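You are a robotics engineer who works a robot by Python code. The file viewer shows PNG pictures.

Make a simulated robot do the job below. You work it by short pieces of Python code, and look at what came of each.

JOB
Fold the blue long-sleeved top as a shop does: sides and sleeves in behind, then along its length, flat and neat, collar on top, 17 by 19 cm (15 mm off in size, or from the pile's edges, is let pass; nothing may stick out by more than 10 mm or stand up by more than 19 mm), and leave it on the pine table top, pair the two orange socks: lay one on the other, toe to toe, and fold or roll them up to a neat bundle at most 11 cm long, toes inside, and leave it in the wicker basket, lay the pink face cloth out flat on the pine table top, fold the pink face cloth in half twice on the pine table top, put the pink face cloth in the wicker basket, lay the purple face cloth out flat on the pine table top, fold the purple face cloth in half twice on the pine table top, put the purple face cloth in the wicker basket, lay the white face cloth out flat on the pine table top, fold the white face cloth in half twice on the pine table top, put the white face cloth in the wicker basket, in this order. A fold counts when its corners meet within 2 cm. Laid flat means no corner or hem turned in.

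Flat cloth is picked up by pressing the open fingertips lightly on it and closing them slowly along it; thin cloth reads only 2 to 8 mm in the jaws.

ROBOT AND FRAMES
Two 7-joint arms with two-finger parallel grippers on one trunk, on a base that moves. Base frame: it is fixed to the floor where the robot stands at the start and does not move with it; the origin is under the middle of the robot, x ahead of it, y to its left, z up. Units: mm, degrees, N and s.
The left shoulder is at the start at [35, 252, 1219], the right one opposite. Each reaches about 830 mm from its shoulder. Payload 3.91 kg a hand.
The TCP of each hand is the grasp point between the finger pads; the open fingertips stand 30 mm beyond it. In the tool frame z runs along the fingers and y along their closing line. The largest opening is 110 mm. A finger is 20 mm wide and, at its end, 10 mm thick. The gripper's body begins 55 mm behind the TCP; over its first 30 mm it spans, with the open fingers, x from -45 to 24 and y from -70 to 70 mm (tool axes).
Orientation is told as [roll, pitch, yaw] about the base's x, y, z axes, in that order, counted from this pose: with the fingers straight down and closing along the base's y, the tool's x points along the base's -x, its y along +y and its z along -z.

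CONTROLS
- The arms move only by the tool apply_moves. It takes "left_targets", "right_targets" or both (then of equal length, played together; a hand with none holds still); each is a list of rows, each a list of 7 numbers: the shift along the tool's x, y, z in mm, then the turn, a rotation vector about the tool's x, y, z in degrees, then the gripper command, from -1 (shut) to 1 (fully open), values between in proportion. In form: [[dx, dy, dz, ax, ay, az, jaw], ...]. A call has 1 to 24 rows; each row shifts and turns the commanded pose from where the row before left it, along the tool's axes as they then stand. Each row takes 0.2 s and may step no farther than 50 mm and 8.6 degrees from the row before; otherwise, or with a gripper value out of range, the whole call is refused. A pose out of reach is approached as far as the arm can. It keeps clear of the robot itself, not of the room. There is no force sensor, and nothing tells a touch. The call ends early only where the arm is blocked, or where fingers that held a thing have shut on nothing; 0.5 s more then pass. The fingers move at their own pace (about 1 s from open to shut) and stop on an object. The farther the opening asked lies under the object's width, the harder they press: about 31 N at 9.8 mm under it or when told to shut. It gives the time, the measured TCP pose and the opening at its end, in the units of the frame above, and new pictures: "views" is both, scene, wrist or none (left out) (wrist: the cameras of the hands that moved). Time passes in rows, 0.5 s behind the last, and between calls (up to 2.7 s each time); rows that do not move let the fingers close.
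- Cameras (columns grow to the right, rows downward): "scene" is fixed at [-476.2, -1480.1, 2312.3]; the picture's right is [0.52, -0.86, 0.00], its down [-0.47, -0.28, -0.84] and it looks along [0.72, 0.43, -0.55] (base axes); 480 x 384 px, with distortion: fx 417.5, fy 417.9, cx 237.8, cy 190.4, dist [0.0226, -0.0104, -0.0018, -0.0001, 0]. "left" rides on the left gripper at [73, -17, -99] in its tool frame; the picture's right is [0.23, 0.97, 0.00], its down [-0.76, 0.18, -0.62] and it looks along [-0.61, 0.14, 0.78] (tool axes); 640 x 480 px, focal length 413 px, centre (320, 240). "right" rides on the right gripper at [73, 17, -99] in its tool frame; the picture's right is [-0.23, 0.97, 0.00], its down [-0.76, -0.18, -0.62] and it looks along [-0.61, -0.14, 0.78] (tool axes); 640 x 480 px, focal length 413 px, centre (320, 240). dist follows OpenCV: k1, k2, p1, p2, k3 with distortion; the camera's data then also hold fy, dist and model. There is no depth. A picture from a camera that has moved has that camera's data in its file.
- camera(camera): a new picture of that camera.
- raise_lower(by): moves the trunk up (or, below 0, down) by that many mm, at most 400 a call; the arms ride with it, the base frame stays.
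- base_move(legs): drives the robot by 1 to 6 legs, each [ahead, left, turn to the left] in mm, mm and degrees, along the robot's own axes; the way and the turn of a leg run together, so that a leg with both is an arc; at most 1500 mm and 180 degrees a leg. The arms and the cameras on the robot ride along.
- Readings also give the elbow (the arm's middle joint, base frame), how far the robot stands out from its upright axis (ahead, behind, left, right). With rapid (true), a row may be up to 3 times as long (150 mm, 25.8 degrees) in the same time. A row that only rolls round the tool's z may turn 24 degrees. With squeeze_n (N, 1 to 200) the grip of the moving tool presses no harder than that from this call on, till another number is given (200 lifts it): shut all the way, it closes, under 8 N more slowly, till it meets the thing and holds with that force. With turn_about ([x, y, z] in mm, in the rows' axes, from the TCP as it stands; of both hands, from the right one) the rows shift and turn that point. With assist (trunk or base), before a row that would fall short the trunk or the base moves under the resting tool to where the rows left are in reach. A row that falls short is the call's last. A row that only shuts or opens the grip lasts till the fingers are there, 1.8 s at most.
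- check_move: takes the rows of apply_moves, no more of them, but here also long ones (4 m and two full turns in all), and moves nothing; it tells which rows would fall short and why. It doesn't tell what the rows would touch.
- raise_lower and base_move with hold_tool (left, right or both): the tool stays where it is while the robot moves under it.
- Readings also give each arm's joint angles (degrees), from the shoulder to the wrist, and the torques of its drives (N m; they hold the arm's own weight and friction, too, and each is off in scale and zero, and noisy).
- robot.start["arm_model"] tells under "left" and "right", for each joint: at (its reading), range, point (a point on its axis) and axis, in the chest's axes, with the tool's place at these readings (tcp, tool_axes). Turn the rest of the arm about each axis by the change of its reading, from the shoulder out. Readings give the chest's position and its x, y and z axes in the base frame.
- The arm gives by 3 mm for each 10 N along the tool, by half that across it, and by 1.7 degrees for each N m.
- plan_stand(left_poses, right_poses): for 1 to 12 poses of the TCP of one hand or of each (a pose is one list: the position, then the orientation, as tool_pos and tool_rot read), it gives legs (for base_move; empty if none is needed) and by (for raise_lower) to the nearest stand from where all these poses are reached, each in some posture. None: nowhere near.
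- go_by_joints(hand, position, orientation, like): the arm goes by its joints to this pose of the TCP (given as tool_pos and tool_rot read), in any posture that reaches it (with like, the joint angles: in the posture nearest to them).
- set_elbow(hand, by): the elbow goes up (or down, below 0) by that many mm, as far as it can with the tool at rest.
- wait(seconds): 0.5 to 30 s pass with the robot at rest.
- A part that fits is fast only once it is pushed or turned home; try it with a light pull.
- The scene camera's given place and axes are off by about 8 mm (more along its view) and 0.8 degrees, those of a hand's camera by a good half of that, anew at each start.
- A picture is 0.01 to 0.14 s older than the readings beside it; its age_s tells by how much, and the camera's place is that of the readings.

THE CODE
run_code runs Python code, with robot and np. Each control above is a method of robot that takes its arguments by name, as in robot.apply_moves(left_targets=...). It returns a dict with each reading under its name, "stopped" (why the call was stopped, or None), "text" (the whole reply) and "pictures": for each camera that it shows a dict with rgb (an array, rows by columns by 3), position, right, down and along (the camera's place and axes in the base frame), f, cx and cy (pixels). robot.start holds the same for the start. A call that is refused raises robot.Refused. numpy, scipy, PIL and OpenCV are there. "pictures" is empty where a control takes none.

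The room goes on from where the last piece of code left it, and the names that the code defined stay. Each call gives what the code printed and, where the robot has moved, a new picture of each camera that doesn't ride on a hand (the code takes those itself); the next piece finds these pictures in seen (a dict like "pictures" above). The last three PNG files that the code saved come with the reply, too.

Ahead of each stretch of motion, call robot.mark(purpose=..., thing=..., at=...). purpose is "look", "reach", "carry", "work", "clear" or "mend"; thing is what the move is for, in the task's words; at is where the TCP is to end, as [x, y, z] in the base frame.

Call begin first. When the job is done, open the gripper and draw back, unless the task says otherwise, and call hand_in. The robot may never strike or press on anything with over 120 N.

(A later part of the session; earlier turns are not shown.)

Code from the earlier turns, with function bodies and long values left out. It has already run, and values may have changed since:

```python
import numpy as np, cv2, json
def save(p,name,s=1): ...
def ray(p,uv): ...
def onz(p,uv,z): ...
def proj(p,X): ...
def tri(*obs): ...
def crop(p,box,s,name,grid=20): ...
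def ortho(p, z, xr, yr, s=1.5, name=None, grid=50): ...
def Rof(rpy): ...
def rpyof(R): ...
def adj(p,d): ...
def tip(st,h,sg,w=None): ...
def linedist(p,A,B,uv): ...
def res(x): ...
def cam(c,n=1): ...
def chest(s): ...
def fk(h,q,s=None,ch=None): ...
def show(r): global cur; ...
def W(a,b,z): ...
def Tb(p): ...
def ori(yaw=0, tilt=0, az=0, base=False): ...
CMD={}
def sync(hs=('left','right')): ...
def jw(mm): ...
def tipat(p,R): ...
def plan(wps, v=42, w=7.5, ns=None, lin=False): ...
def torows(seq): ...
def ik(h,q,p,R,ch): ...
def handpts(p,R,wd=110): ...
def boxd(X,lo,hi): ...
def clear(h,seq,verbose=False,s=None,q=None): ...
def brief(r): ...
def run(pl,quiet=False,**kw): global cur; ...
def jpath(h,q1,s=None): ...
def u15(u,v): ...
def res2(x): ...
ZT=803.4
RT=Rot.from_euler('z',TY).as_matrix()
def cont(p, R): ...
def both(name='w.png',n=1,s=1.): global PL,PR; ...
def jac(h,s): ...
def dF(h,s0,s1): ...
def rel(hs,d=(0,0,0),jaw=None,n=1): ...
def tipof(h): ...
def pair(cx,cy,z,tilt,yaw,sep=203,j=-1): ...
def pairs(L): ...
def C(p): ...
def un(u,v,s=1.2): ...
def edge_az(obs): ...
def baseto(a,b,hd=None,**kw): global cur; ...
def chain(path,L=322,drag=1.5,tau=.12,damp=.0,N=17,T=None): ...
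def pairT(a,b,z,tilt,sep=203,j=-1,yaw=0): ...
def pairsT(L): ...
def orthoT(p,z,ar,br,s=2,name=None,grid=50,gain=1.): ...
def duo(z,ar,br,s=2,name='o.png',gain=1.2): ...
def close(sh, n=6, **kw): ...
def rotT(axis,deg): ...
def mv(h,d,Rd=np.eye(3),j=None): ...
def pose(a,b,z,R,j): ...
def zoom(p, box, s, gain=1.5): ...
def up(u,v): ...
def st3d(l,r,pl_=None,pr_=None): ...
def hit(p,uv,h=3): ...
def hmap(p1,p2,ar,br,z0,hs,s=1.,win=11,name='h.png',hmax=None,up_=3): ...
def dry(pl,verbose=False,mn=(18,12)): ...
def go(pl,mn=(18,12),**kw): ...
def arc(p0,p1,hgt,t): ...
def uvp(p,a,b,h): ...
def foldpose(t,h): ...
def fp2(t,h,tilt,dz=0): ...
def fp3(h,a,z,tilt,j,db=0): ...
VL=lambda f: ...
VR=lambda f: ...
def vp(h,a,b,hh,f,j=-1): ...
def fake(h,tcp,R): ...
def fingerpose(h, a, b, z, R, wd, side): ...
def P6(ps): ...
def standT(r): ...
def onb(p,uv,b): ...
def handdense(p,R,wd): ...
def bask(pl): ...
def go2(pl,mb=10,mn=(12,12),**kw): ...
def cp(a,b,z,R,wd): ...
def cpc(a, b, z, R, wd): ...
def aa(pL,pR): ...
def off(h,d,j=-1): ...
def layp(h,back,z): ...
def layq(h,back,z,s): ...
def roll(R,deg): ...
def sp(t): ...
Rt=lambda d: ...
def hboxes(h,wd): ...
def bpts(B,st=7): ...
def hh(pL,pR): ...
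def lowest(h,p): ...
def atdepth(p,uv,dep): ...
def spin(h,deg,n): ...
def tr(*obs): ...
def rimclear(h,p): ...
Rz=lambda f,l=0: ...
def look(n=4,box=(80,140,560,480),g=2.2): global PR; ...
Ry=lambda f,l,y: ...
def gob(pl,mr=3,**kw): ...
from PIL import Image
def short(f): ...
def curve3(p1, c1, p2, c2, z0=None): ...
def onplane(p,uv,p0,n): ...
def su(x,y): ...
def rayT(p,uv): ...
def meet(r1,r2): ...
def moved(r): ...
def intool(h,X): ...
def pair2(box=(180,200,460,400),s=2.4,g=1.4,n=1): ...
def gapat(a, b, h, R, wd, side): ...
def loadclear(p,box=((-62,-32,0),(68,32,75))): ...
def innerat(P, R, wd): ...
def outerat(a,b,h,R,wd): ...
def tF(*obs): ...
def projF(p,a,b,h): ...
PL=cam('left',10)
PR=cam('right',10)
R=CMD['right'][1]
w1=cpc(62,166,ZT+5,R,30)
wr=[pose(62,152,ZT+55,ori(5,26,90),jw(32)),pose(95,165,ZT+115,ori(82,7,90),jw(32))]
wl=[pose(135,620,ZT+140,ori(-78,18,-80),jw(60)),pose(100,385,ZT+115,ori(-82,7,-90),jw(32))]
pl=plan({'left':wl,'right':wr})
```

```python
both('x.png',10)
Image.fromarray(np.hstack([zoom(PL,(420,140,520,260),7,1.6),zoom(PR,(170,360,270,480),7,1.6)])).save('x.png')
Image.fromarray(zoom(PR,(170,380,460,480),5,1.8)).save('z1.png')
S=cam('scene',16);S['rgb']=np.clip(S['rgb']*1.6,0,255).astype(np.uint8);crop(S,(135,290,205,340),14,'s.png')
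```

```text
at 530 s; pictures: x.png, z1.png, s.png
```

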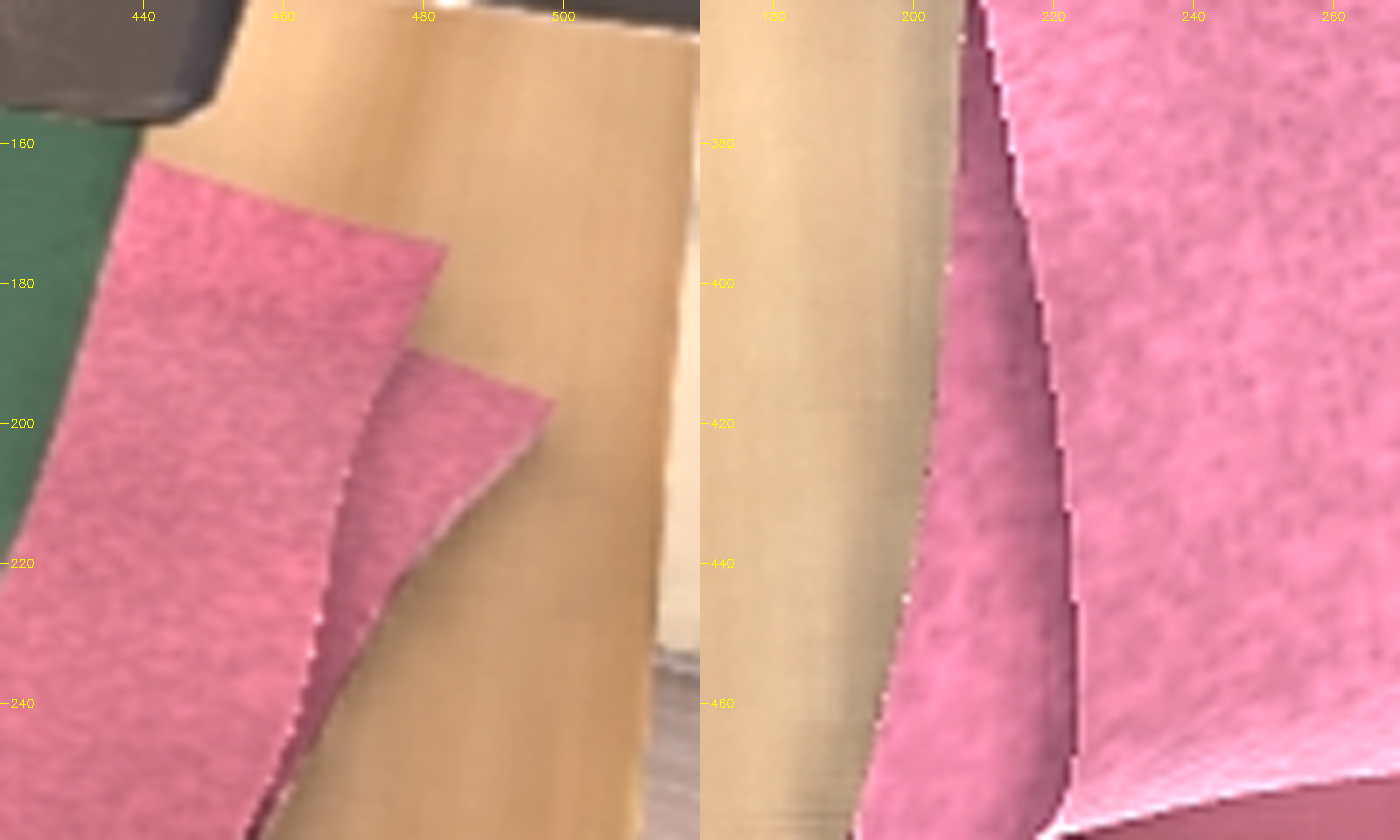

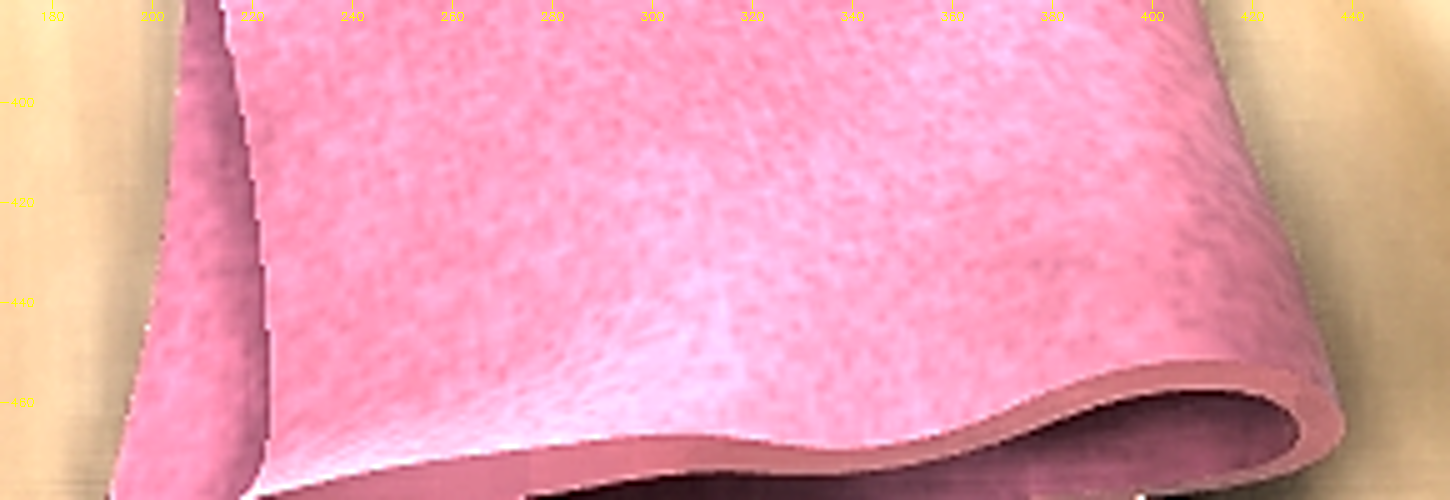

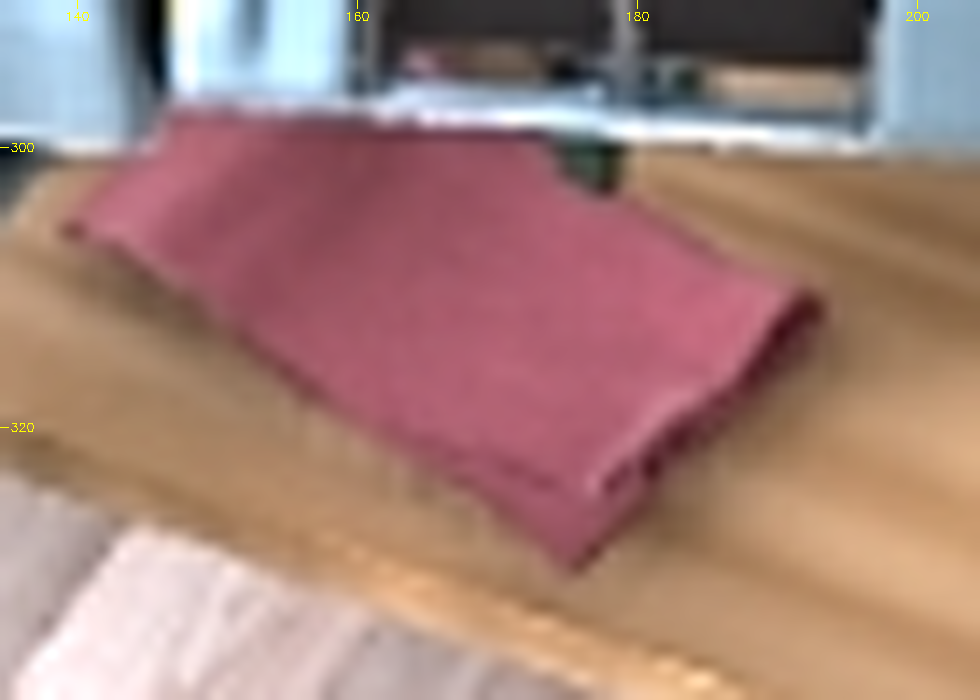

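```python
print(st3d((483.5,174.5),(217,479.5)))
print(hit(PL,[(499,197)],4),hit(PL,[(483.5,174.5)],10),hit(PL,[(483.5,174.5)],14))
for h in (4,10,16): print(h,hit(PL,[(362,412),(210,321)],h), hit(PR,[(223,465),(222,440),(219,405),(213,377)],h).tolist())
# table edge as seen by both cams (calibration)
print(hit(PL,[(516,200),(500,440)],0),hit(PR,[(140,200),(154,470)],0))
Image.fromarray(zoom(PL,(190,280,430,430),5,1.7)).save('z1.png')
```

```text
(array([ 35.8, 145.6,  26.5]), 2.8)
[[ 12.6 138.9]] [[ 30.  118.2]] [[ 30.7 124.6]]
4 [[ 71.3 372.5]
 [179.4 353.3]] [[39.1, 158.7], [40.8, 171.1], [42.7, 190.7], [42.2, 208.9]]
10 [[ 71.2 375.2]
 [176.4 356.5]] [[40.0, 156.5], [41.6, 168.6], [43.4, 187.6], [43.0, 205.4]]
16 [[ 71.1 377.9]
 [173.4 359.7]] [[40.8, 154.3], [42.4, 166.1], [44.2, 184.6], [43.8, 201.9]]
[[ -3.3 131.1]
 [ -2.8 357. ]] [[  7.1 408. ]
 [  4.  170.5]]
at 530 s; pictures: z1.png
```

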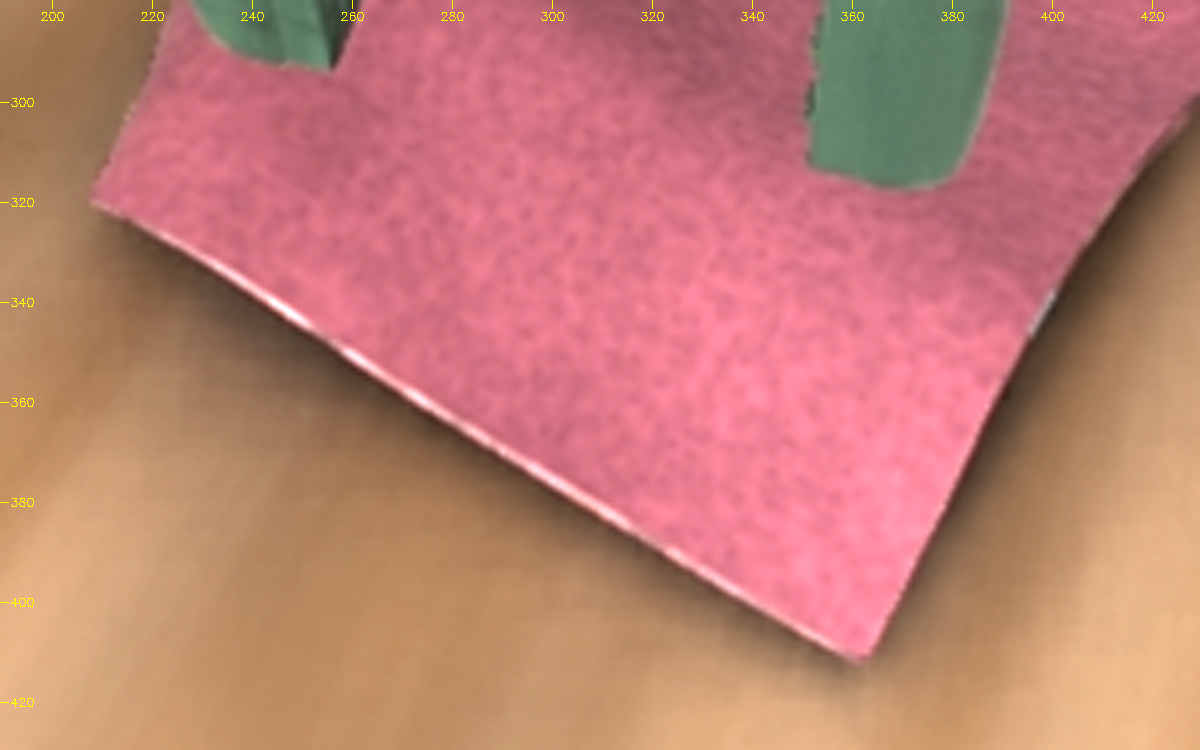

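```python
sync(('right',))
RR=ori(152,22,62);RL=ori(-90,12,-90)
print((RT.T@RR).round(2))
gr=gapat(59,165,17.5,RR,32,-1)
gl=cpc(78,361,ZT-0.5,RL,32)
def up_(p,d): return (p[0]+RT@np.array(d,float),p[1],p[2])
print(lowest('right',gr),lowest('left',gl))
pl=plan({'left':[up_(gl,(2,3,35)),gl],'right':[up_(gr,(-4,-9,32)),gr]},v=[40,18])
robot.mark(purpose='mend',thing='pink face cloth',at=gr[0].tolist())
go(pl,mn=(12,12))
pair2((160,180,480,420),2.6,1.5,4)
```

```text
[[ 0.88 -0.44  0.18]
 [-0.47 -0.82  0.33]
 [ 0.   -0.37 -0.93]]
[-33.  88. 867.] [120. 402. 883.]
left min clear shelf/upper/table/wall [116. 385.  80. 404.] ikerr 0.3 q_end [  66.    4. -103.   99.   54.  -70.   11.] elb [ 436.  -67. 1081.]
right min clear shelf/upper/table/wall [157. 409.  64. 433.] ikerr 0.2 q_end [  81.   82. -128.  129.   47.  -31.  -89.] elb [ 339. -916. 1221.]
rows 12 room 64 arm-arm 138.0 136.0 at 12 | every row is in reach | OK
t 532.9 stopped None
  left tip(T) [ 79.4 360.  807.6] dev [ 1.1 -0.9  2.7] 0.7 w 31.8 elb(T) [ 111.  707. 1082.] q [67, 4, -103, 99, 54, -70, 12] tq [13.2, -3.8, 4.6, 3.6, -0.1, 0.0, 0.2]
  right tip(T) [ 50.5 151.9 815.2] dev [-1.5  0.2  0.4] 0.5 w 32.7 elb(T) [-116. -118. 1218.] q [77, 82, -123, 129, 47, -32, -89] tq [7.1, 5.0, 4.9, 4.0, -0.2, 0.3, 0.1]
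at 533 s; pictures: scene, x.png
```

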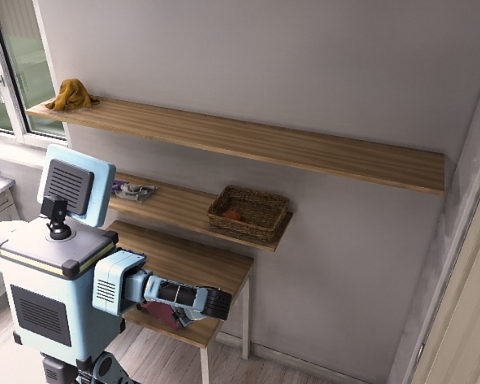

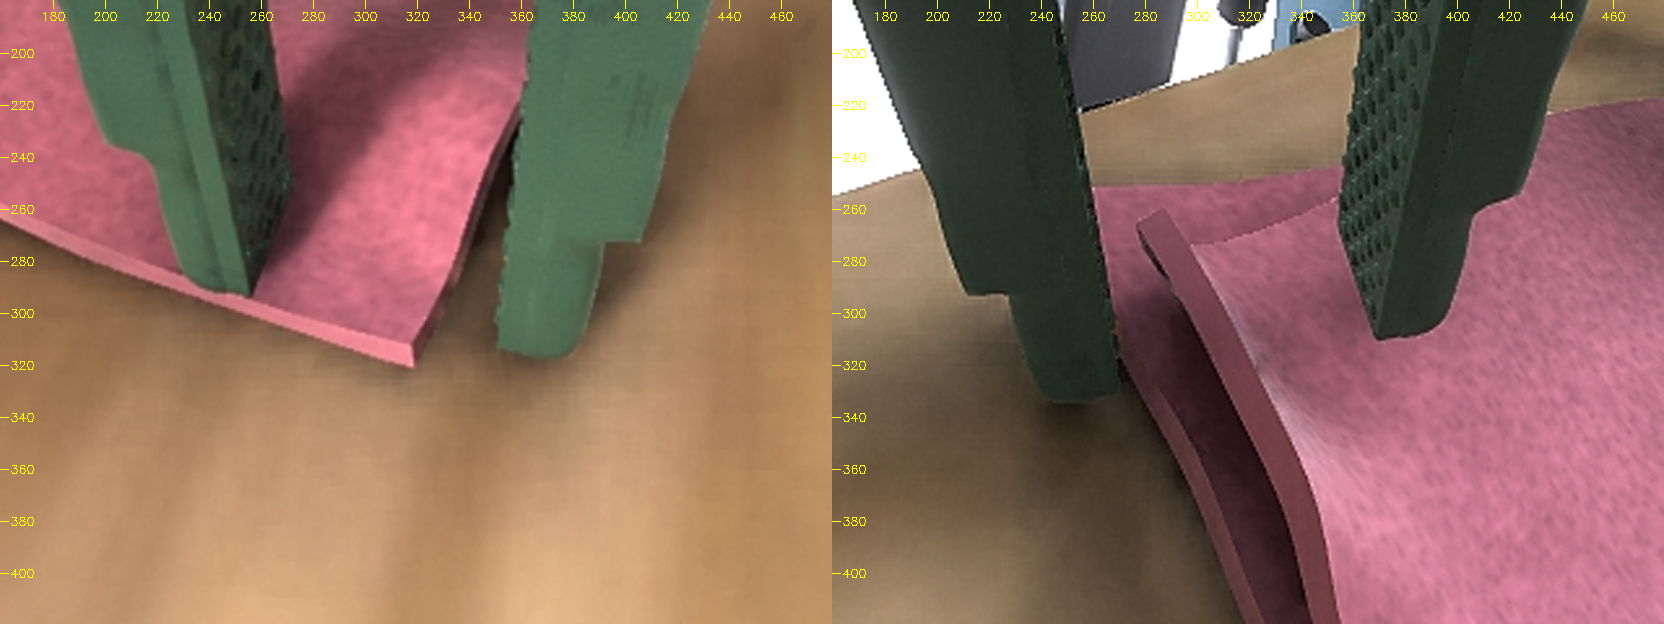

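```python
for h in (4,8,12): print(h,hit(PR,[(270,312),(295,352),(328,420)],h).tolist())
for h in (18,22,26): print(h,hit(PR,[(288,261),(318,320),(345,380)],h).tolist())
L0=CMD['left'];R0_=CMD['right']
def sh(p,d,j): return (p[0]+RT@np.array(d,float),p[1],j)
pl=plan({'left':[sh(L0,(3,0,0),jw(25)),sh(L0,(13,0,0),-1),sh(L0,(13,0,0),-1)],'right':[sh(R0_,(0,0,5.5),jw(32)),sh(R0_,(4,7.5,1.5),-1),sh(R0_,(4,7.5,1.5),-1)]},ns=[2,6,1],lin=True)
run(pl)
pair2((160,180,480,420),2.6,1.5,4)
```

```text
4 [[46.3, 139.9], [63.0, 138.2], [86.3, 133.1]]
8 [[47.7, 137.4], [63.9, 135.8], [86.4, 130.8]]
12 [[49.1, 134.9], [64.7, 133.4], [86.5, 128.6]]
18 [[37.6, 149.6], [61.3, 143.7], [81.1, 137.6]]
22 [[39.5, 146.4], [62.3, 140.8], [81.4, 134.9]]
26 [[41.4, 143.2], [63.3, 137.8], [81.6, 132.2]]
t 534.9 stopped None
  left tip(T) [ 91.2 359.3 807.9] dev [ 0.2 -1.4  3. ] 0.5 w 5.4 elb(T) [ 112.  708. 1084.] q [68, 4, -102, 97, 56, -69, 9] tq [14.2, -2.8, 4.8, 2.3, -0.4, -0.2, 0.1]
  right tip(T) [ 54.9 158.9 816.9] dev [-0.9 -0.3  0.6] 0.5 w 2.4 elb(T) [-108. -116. 1215.] q [77, 81, -122, 130, 47, -33, -88] tq [8.5, 4.7, 4.8, 3.8, -0.0, 0.2, 0.0]
at 535 s; pictures: scene, x.png
```

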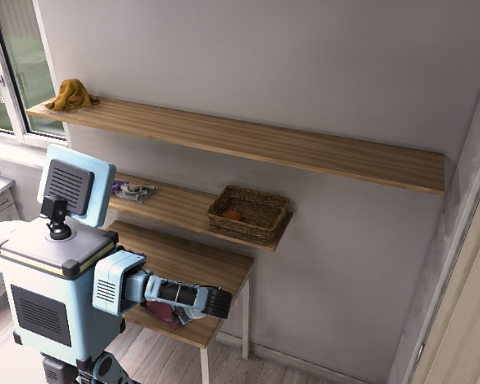

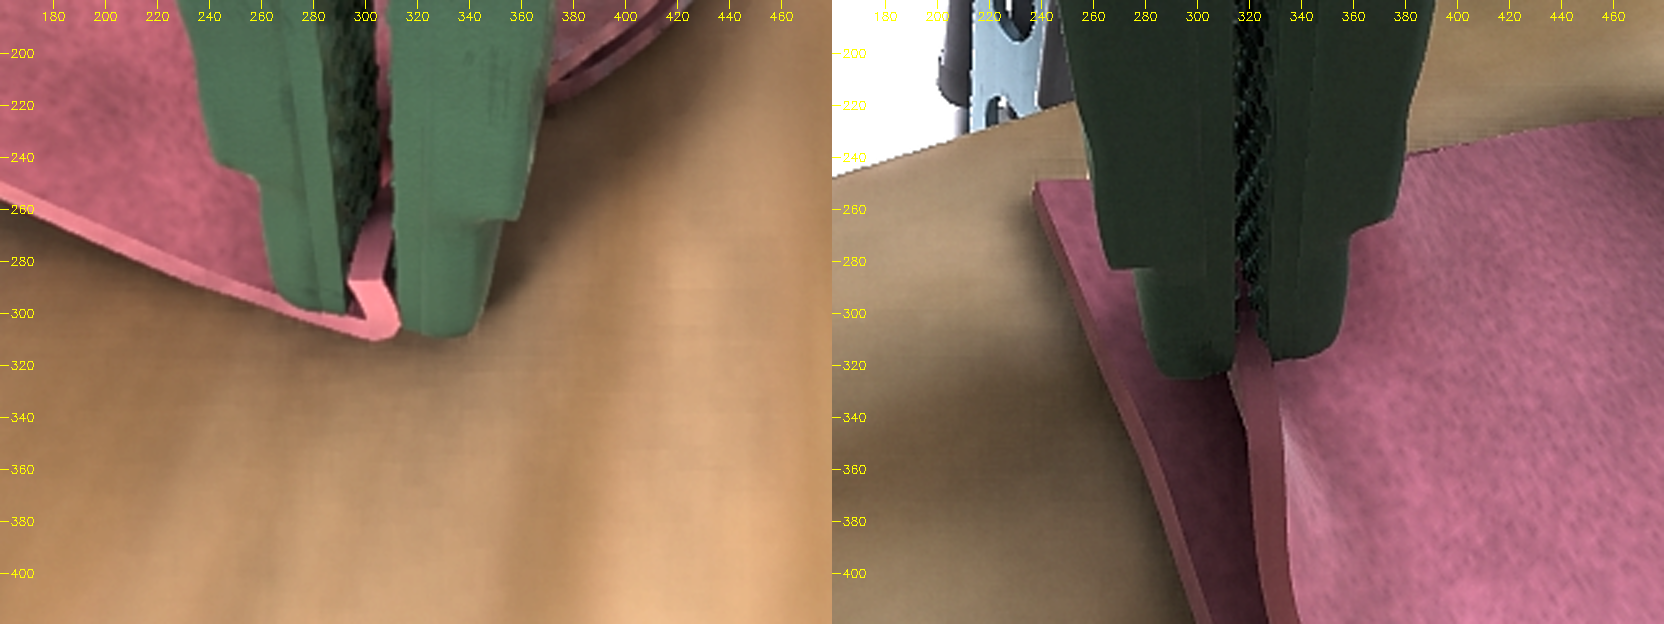

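```python
wl=[pose(92,368,ZT+60,ori(-90,15,-90),-1),pose(90,388,ZT+150,ori(-90,22,-95),-1),pose(84,398,1042,ori(-90,30,-105),-1)]
wr=[pose(68,163,ZT+64,ori(144,25,68),-1),pose(84,181,ZT+150,ori(128,32,82),-1),pose(84,190,1042,ori(112,40,98),-1)]
pl=plan({'left':wl,'right':wr},v=28)
robot.mark(purpose='mend',thing='pink face cloth',at=wr[-1][0].tolist())
go(pl,mn=(12,12))
both('w.png',4,1.4)
S=cam('scene',10);S['rgb']=np.clip(S['rgb']*1.6,0,255).astype(np.uint8);crop(S,(110,230,220,345),9,'s.png')
```

```text
left min clear shelf/upper/table/wall [119. 325.  80. 406.] ikerr 0.0 q_end [ 81.  21. -79. 124.  82. -73.  10.] elb [ 448.   34. 1171.]
right min clear shelf/upper/table/wall [144. 348.  66. 432.] ikerr 0.2 q_end [ 101.   90. -103.  130.  121.  -64.  -83.] elb [ 305. -928. 1253.]
rows 9 room 85 arm-arm 128.0 135.0 at 0 | every row is in reach | OK
t 537.2 stopped None
  left tip(T) [  84.7  398.1 1042.4] dev [0.7 0.1 0.4] 0.3 w 2.7 elb(T) [ 134.  806. 1170.] q [81, 22, -79, 124, 82, -73, 10] tq [16.6, -1.7, 7.7, 2.3, 0.2, 0.5, 0.0]
  right tip(T) [  84.2  189.7 1043.1] dev [ 0.3 -0.4  1. ] 0.5 w 2.4 elb(T) [-147. -125. 1253.] q [96, 90, -98, 130, 121, -64, -82] tq [7.9, 1.0, 7.2, 1.2, 0.5, 0.3, -0.0]
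at 540 s; pictures: scene, w.png, s.png
```

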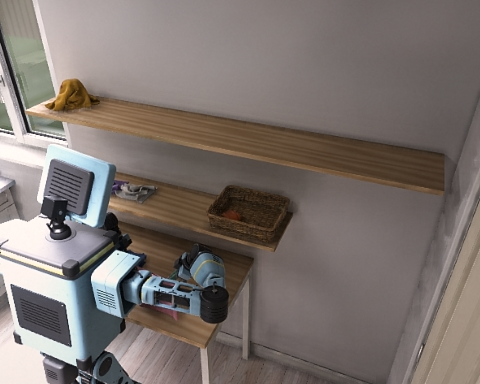

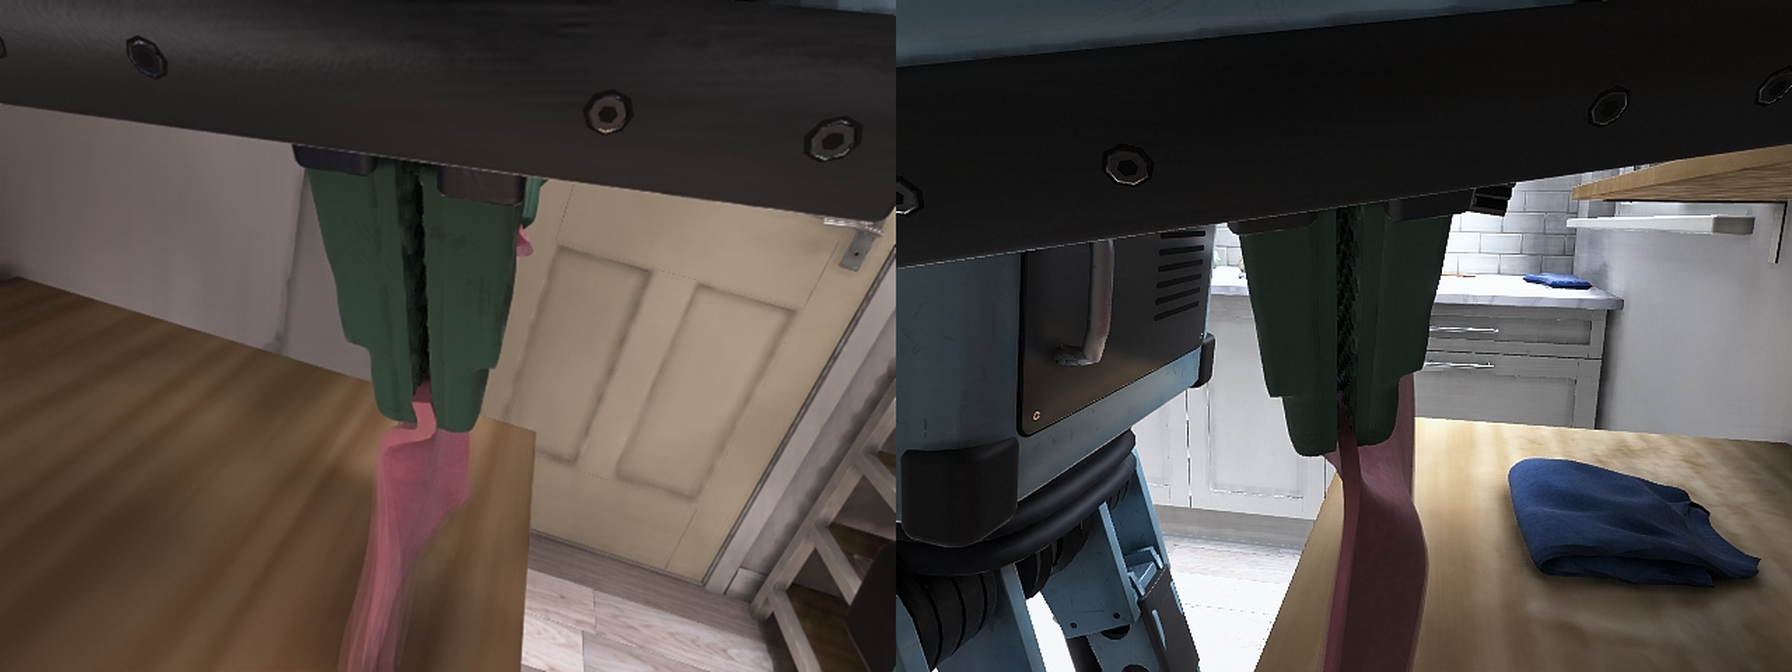

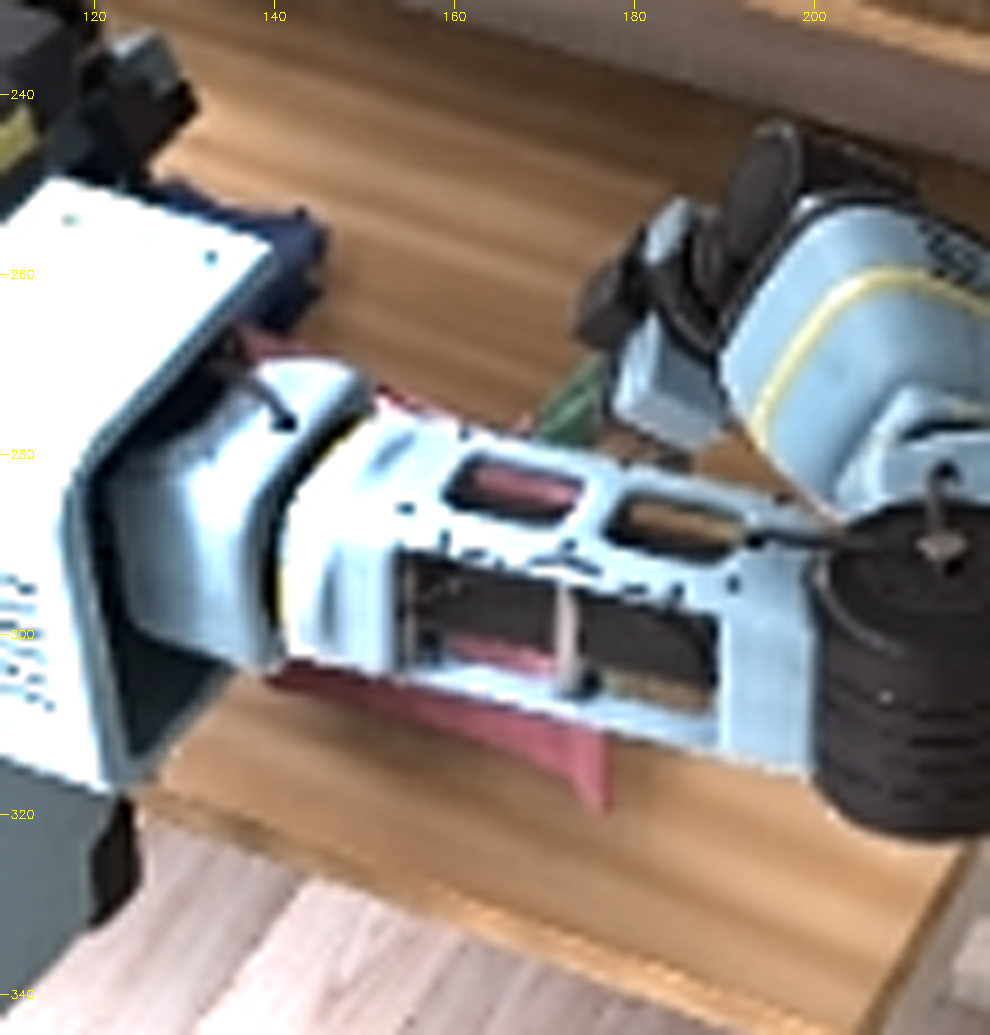

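```python
S=cam('scene',16);S0=dict(S);S['rgb']=np.clip(S['rgb']*1.8,0,255).astype(np.uint8);crop(S,(130,295,190,330),18,'s.png',10)
q=C(S0)
for uv in [(176.3,319.2),(139.3,305.2),(160,311.5)]:
    o=Tb(q['position']);v=(ray(q,[uv])@RT)[0]
    print(uv,[(o+v*(z-o[2])/v[2]).round().tolist() for z in (ZT+2,ZT+15,ZT+30)])
both('w.png',4,1.4)
```

```text
(176.3, 319.2) [[73.0, 176.0, 805.0], [63.0, 169.0, 818.0], [53.0, 162.0, 833.0]]
(139.3, 305.2) [[79.0, 376.0, 805.0], [70.0, 368.0, 818.0], [59.0, 359.0, 833.0]]
(160, 311.5) [[83.0, 267.0, 805.0], [74.0, 260.0, 818.0], [63.0, 252.0, 833.0]]
at 540 s; pictures: s.png, w.png
```

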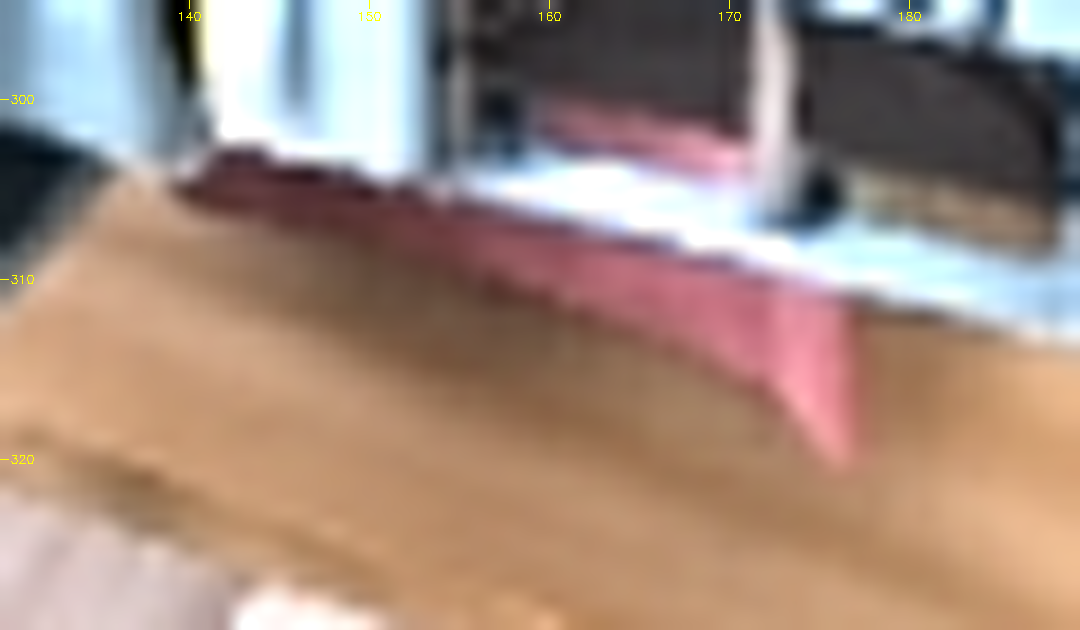

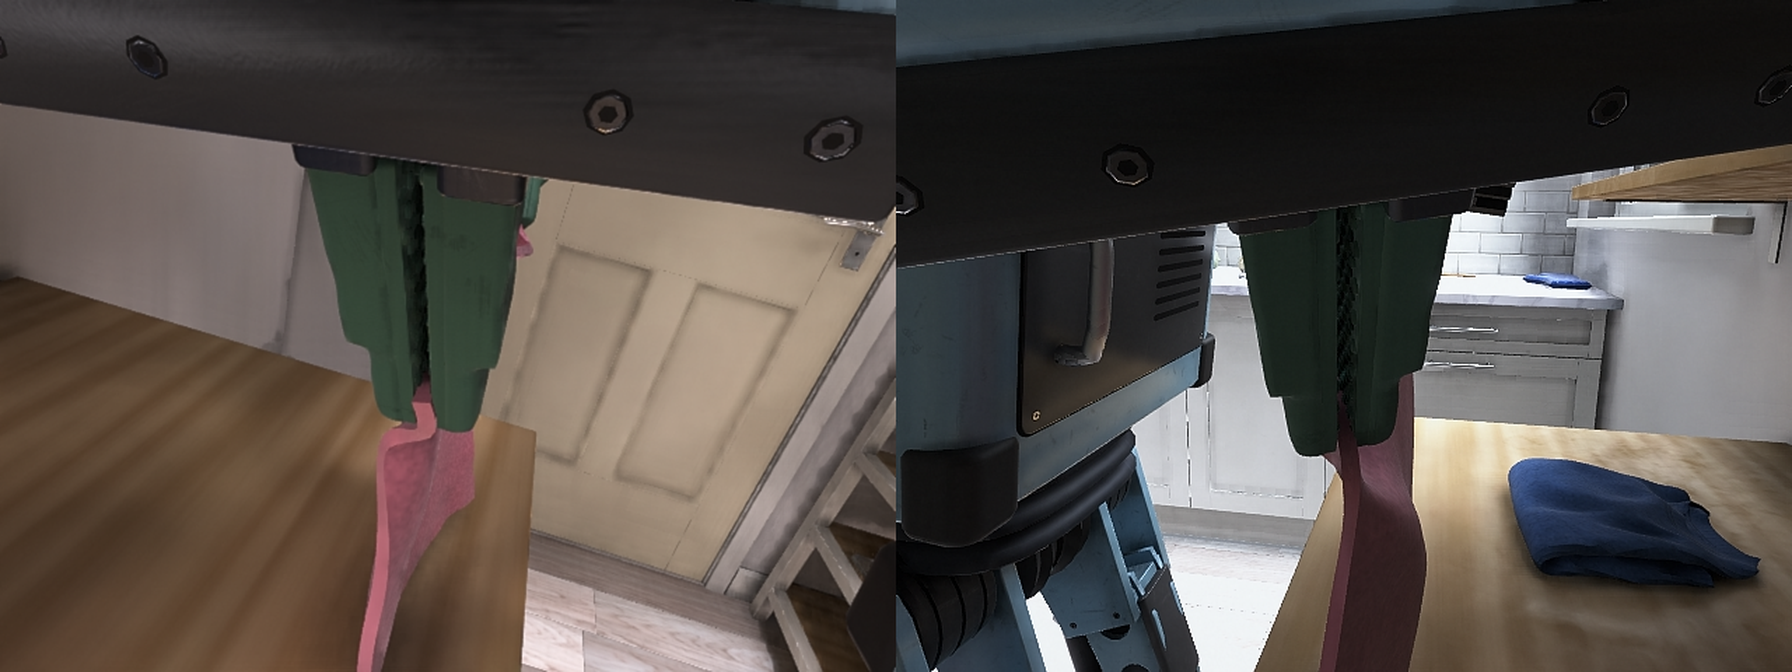

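```python
path=[(118,234),(152,208),(186,170),(218,130),(238,92)]
tl=[(27,-105),(23,-105),(18,-100),(13,-95),(8,-80)]
tr_=[(112,37,98),(113,32,98),(116,26,94),(120,19,88),(125,13,70)]
wl=[pose(a,399,ZT+h,ori(-90,t,az),-1) for (a,h),(t,az) in zip(path,tl)]
wr=[pose(a,189,ZT+h,ori(*o),-1) for (a,h),o in zip(path,tr_)]
pl=plan({'left':wl,'right':wr},v=[26,28,28,28,22])
robot.mark(purpose='work',thing='pink face cloth',at=wr[-1][0].tolist())
go(pl,mn=(12,12))
both('w.png',4,1.4)
duo(ZT+4,(40,300),(140,450),2.5,gain=1.4)
```

```text
left min clear shelf/upper/table/wall [ 32. 306. 171. 297.] ikerr 0.0 q_end [ 80.   7. -93.  84.  73. -76. -12.] elb [ 470.  -48. 1156.]
right min clear shelf/upper/table/wall [ 43. 326. 159. 291.] ikerr 0.0 q_end [  90.   59. -107.  108.   84.  -57.  -76.] elb [ 462. -841. 1224.]
rows 9 room 32 arm-arm 189.0 123.0 at 9 | every row is in reach | OK
t 542.3 stopped None
  left tip(T) [239.3 398.4 896.2] dev [ 1.3 -0.6  0.8] 0.2 w 2.7 elb(T) [ 145.  722. 1156.] q [80, 7, -92, 84, 73, -76, -12] tq [19.4, -2.2, 7.4, 3.2, -0.2, 0.0, 0.1]
  right tip(T) [237.3 188.1 894.6] dev [-0.7 -1.  -0.8] 0.5 w 2.4 elb(T) [  25.  -60. 1237.] q [95, 58, -113, 108, 86, -54, -75] tq [15.9, 1.4, 7.9, 0.9, -0.1, 0.1, -0.1]
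at 542 s; pictures: scene, w.png, o.png
```

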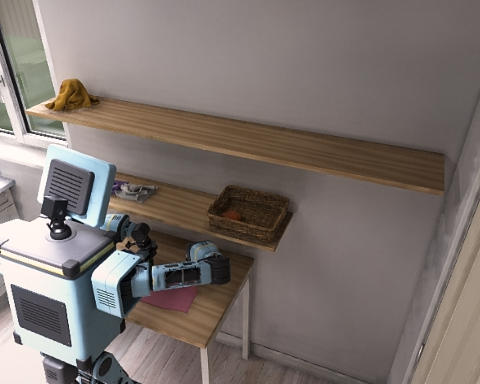

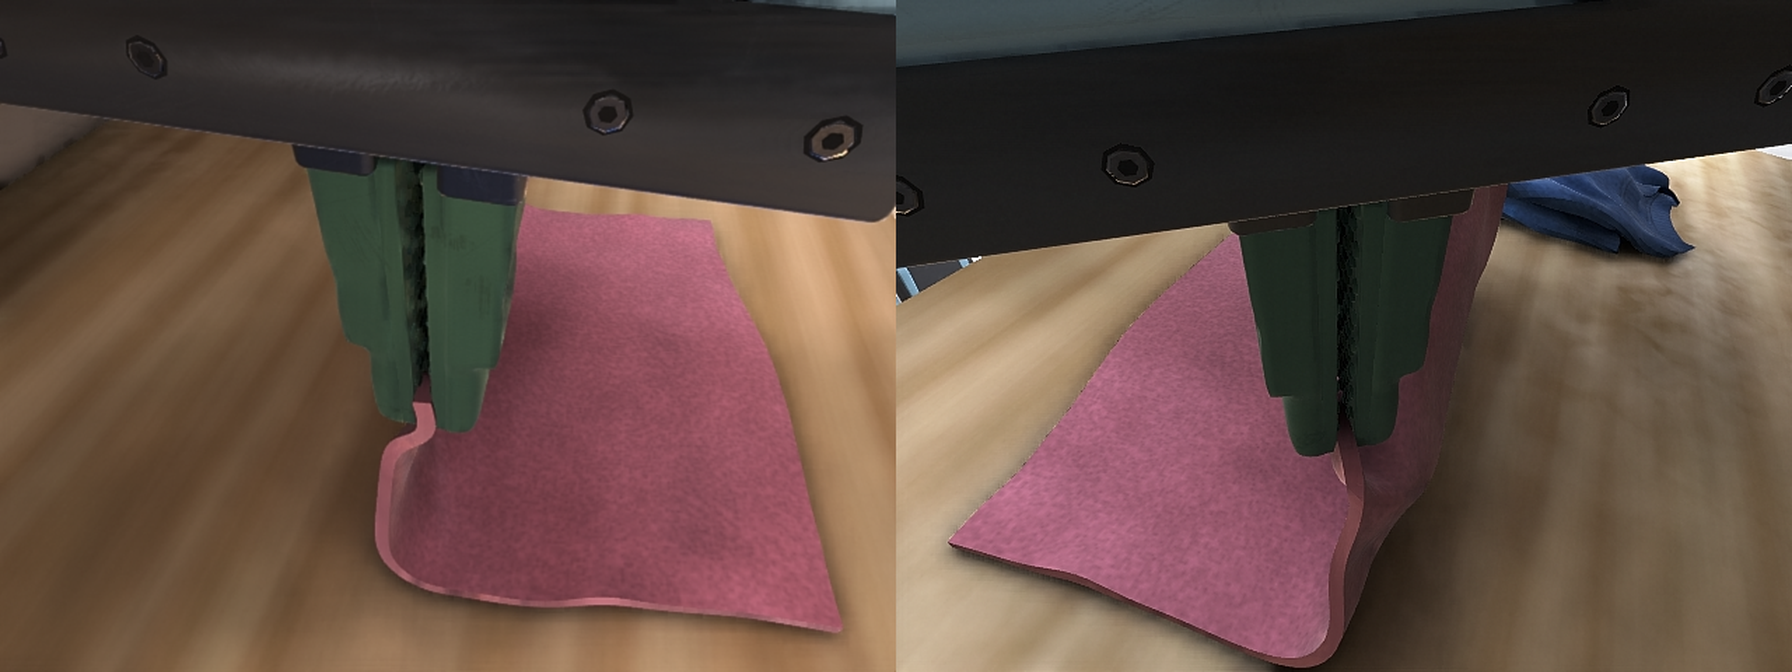

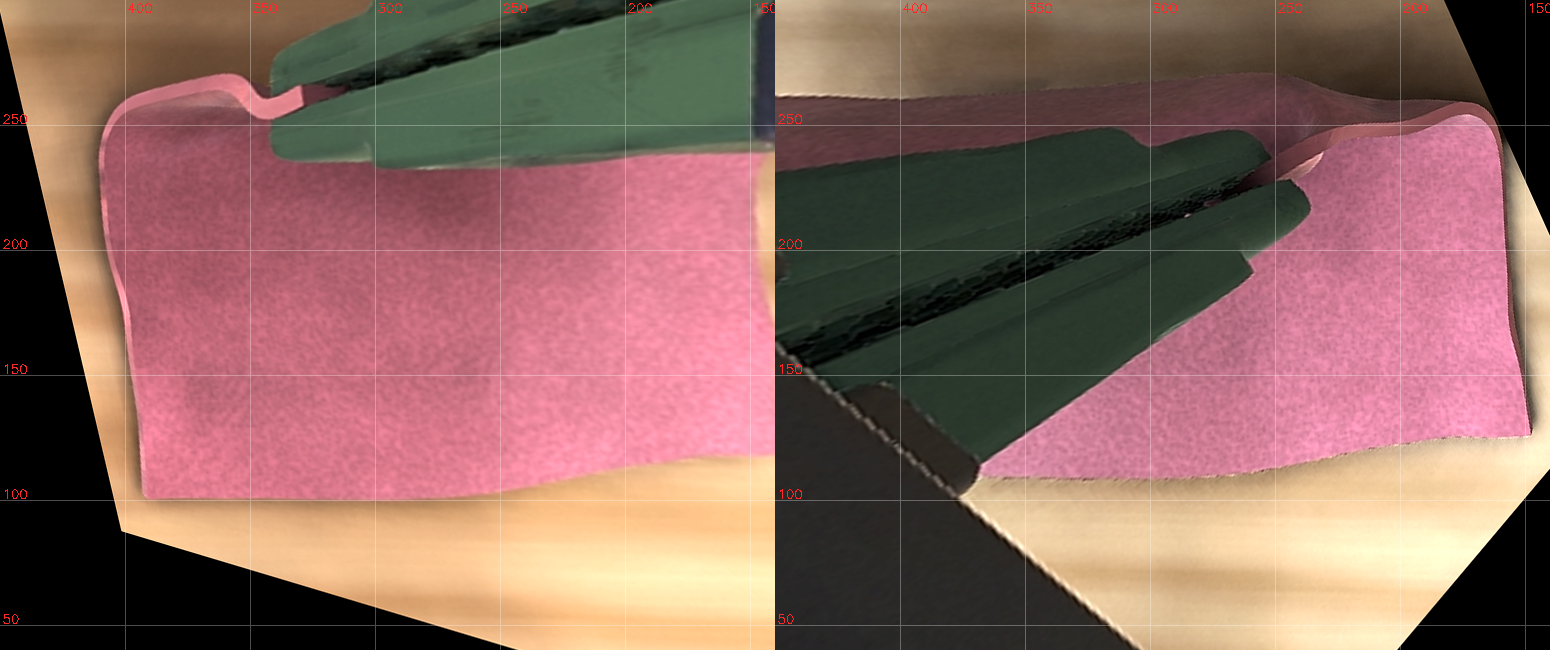

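```python
print(hit(PL,[(839/1.4,630/1.4),(709/1.4,220/1.4)],4),hit(PR,[((948-896)/1.4,542/1.4)],4))
BL=ori(-86,9,-86)
wl=[pose(205,393,ZT+86,Rt(9)@BL,-1),pose(165,384,ZT+63,Rt(17)@BL,-1),pose(135,378,ZT+36,Rt(24)@BL,-1),pose(116.5,375,ZT+16,Rt(28)@BL,-1)]
wr=[pose(214,181,ZT+86,ori(132,17,58),-1),pose(183,170,ZT+63,ori(139,22,52),-1),pose(158,163,ZT+37,ori(145,27,50),-1),pose(142,159,ZT+18,ori(149,30,50),-1)]
pl=plan({'left':wl,'right':wr},v=[26,26,22,14])
robot.mark(purpose='work',thing='pink face cloth',at=wr[-1][0].tolist())
go(pl,mn=(12,12))
both('w.png',4,1.4)
duo(ZT+8,(60,300),(120,430),2.5,gain=1.4)
```

```text
[[101.9 392.3]
 [119.  136. ]] [[126.4 147.8]]
left min clear shelf/upper/table/wall [ 32. 367.  53. 297.] ikerr 0.1 q_end [  70.    1. -113.  106.   26.  -83.   32.] elb [ 446.  -84. 1091.]
right min clear shelf/upper/table/wall [ 45. 364.  54. 291.] ikerr 0.0 q_end [  80.   76. -121.  120.   48.  -23.  -85.] elb [ 373. -902. 1211.]
rows 8 room 53 arm-arm 123.0 127.0 at 0 | every row is in reach | OK
t 544.9 stopped None
  left tip(T) [117.7 374.5 820. ] dev [ 1.2 -0.5  0.6] 0.3 w 2.4 elb(T) [ 116.  688. 1092.] q [70, 1, -113, 106, 26, -83, 32] tq [14.1, -3.6, 6.4, 4.6, -0.5, -0.3, 0.1]
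  right tip(T) [141.3 158.2 821.8] dev [-0.6 -0.8  0.4] 0.6 w 2.4 elb(T) [ -80. -109. 1210.] q [79, 76, -120, 120, 49, -24, -86] tq [10.9, 4.4, 5.9, 2.7, -0.1, 0.4, -0.1]
at 545 s; pictures: scene, w.png, o.png
```

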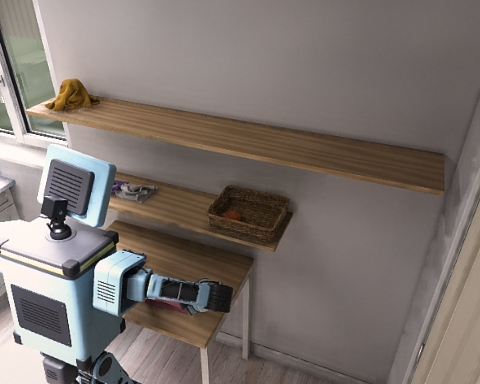

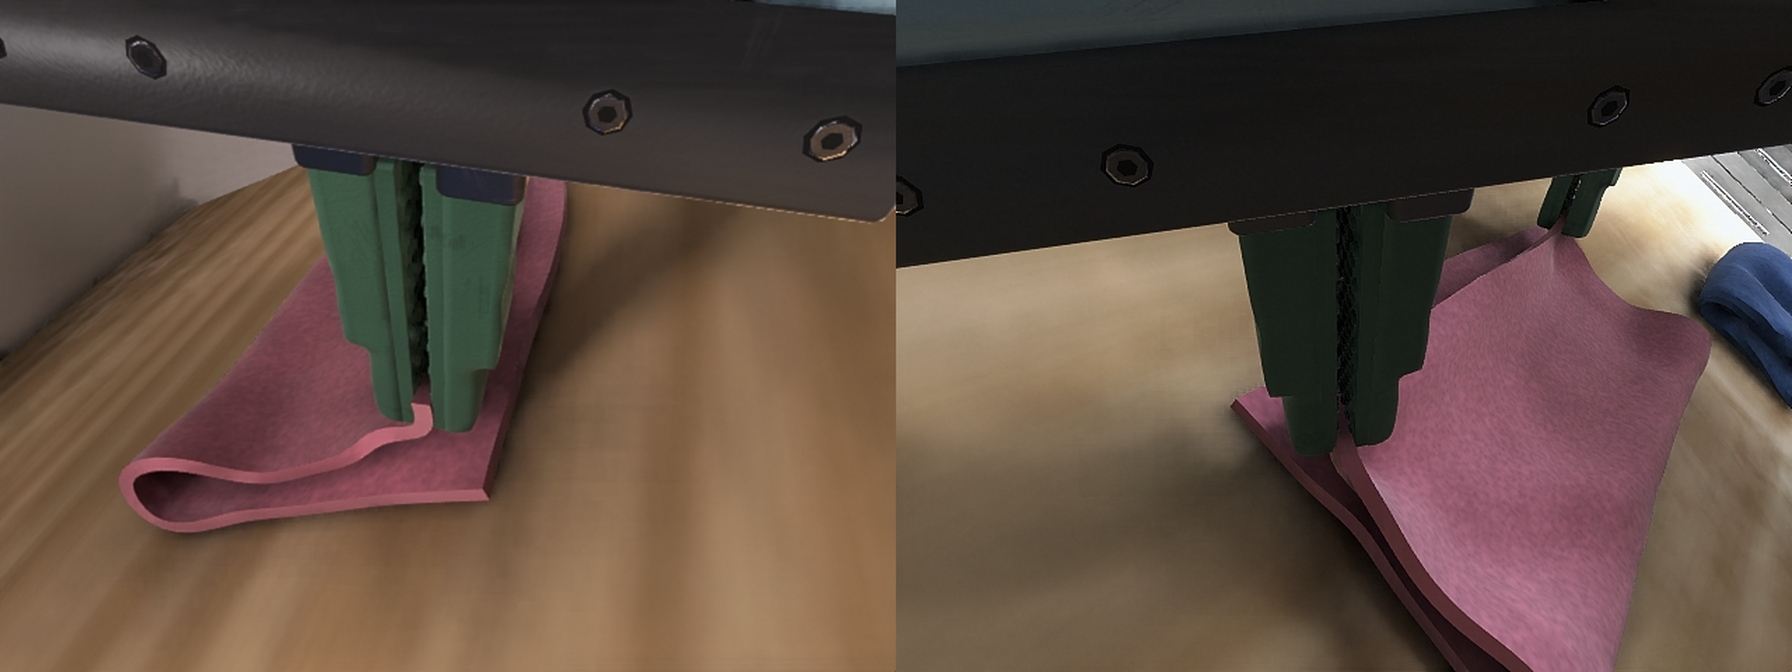

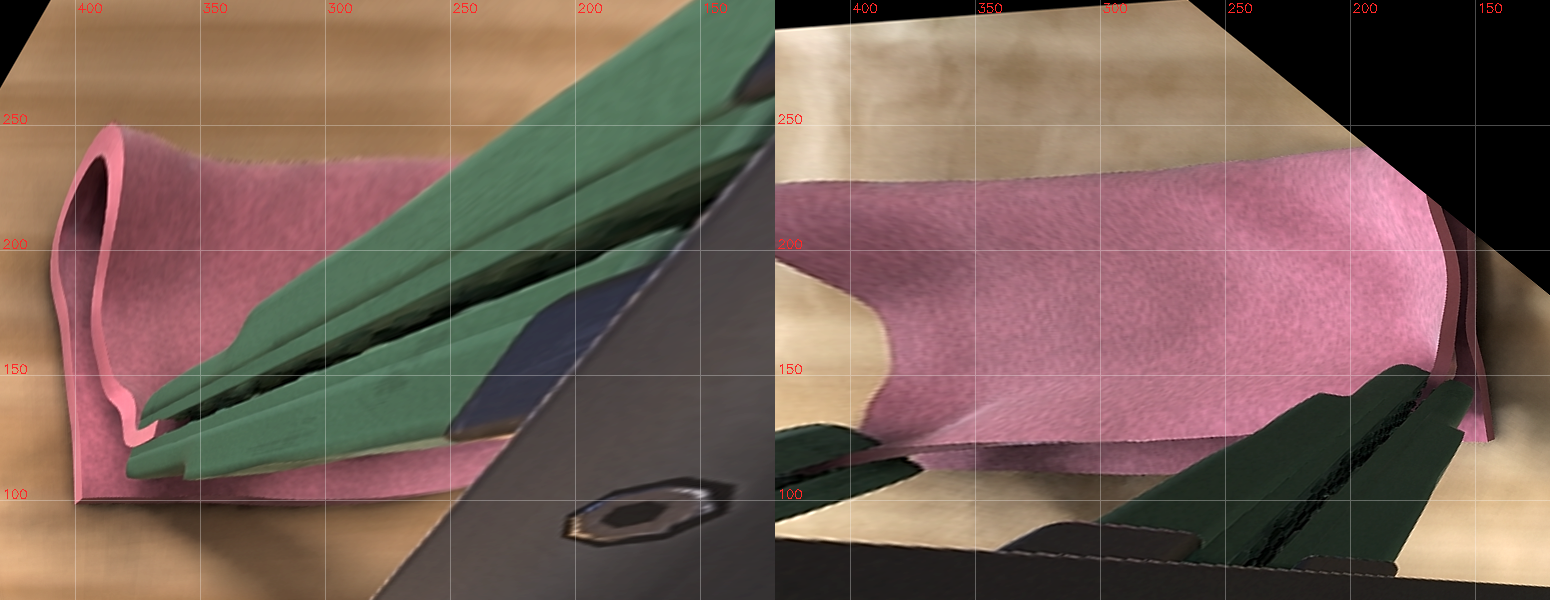

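```python
print([j['range'] for j in robot.start['arm_model']['right']['joints']] if 'joints' in robot.start['arm_model']['right'] else robot.start['arm_model']['right'])
RL=CMD['left'][1];RR=CMD['right'][1]
pl=plan({'left':[mv('left',(-13,0,4),j=jw(26))],'right':[mv('right',(-7,-11,3),j=jw(26))]},ns=[4],lin=True)
robot.mark(purpose='clear',thing='pink face cloth',at=pl['right'][-1][0].tolist())
run(pl,quiet=True)
pl=plan({'left':[mv('left',(-10,4,32),j=jw(30))],'right':[mv('right',(-7,-9,32),j=jw(30))]},ns=[2],lin=True)
run(pl)
both('w.png',4,1.4)
duo(ZT+8,(60,300),(120,430),2.5,gain=1.4)
```

```text
{'at': [9.85, 86.41, 2.47, 135.06, 84.1, -89.83, 45.21], 'range': [[-66.0, 170.0], [-23.0, 147.0], [-147.0, 147.0], [2.0, 144.0], [-164.0, 164.0], [-115.0, 115.0], [-172.0, 172.0]], 'point': [[20.0, -182.0, 0.0], [20.0, -252.0, 0.0], [21.1, -351.6, -6.2], [52.9, -584.2, -14.2], [140.9, -536.2, 8.2], [283.5, -389.0, 48.8], [299.2, -389.5, -3.9]], 'axis': [[0.0, -1.0, 0.0], [-0.9853, 0.0, -0.1711], [0.0107, -0.998, -0.0618], [-0.213, -0.0626, 0.975], [0.6825, 0.7046, 0.1943], [0.6735, -0.7096, 0.207], [0.2857, -0.0084, -0.9583]], 'slides': [False, False, False, False, False, False, False], 'tcp': [337.8, -390.6, -133.3], 'tool_axes': [[-0.9583, 0.0073, -0.2858], [0.0093, 0.9999, -0.006], [0.2857, -0.0084, -0.9583]]}
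t 547.2 stopped None
  left tip(T) [ 95.5 379.2 855.3] dev [ 2.   0.1 -0.1] 0.3 w 30.6 elb(T) [ 120.  689. 1099.] q [71, 1, -111, 114, 28, -90, 34] tq [14.3, -4.8, 6.8, 4.8, -0.5, -0.2, 0.1]
  right tip(T) [126.8 138.7 856.6] dev [-1.  -0.3  0.2] 0.6 w 28.5 elb(T) [-121. -120. 1229.] q [84, 84, -120, 125, 60, -27, -98] tq [8.6, 3.5, 6.4, 2.6, -0.0, 0.6, -0.1]
at 547 s; pictures: scene, w.png, o.png
```

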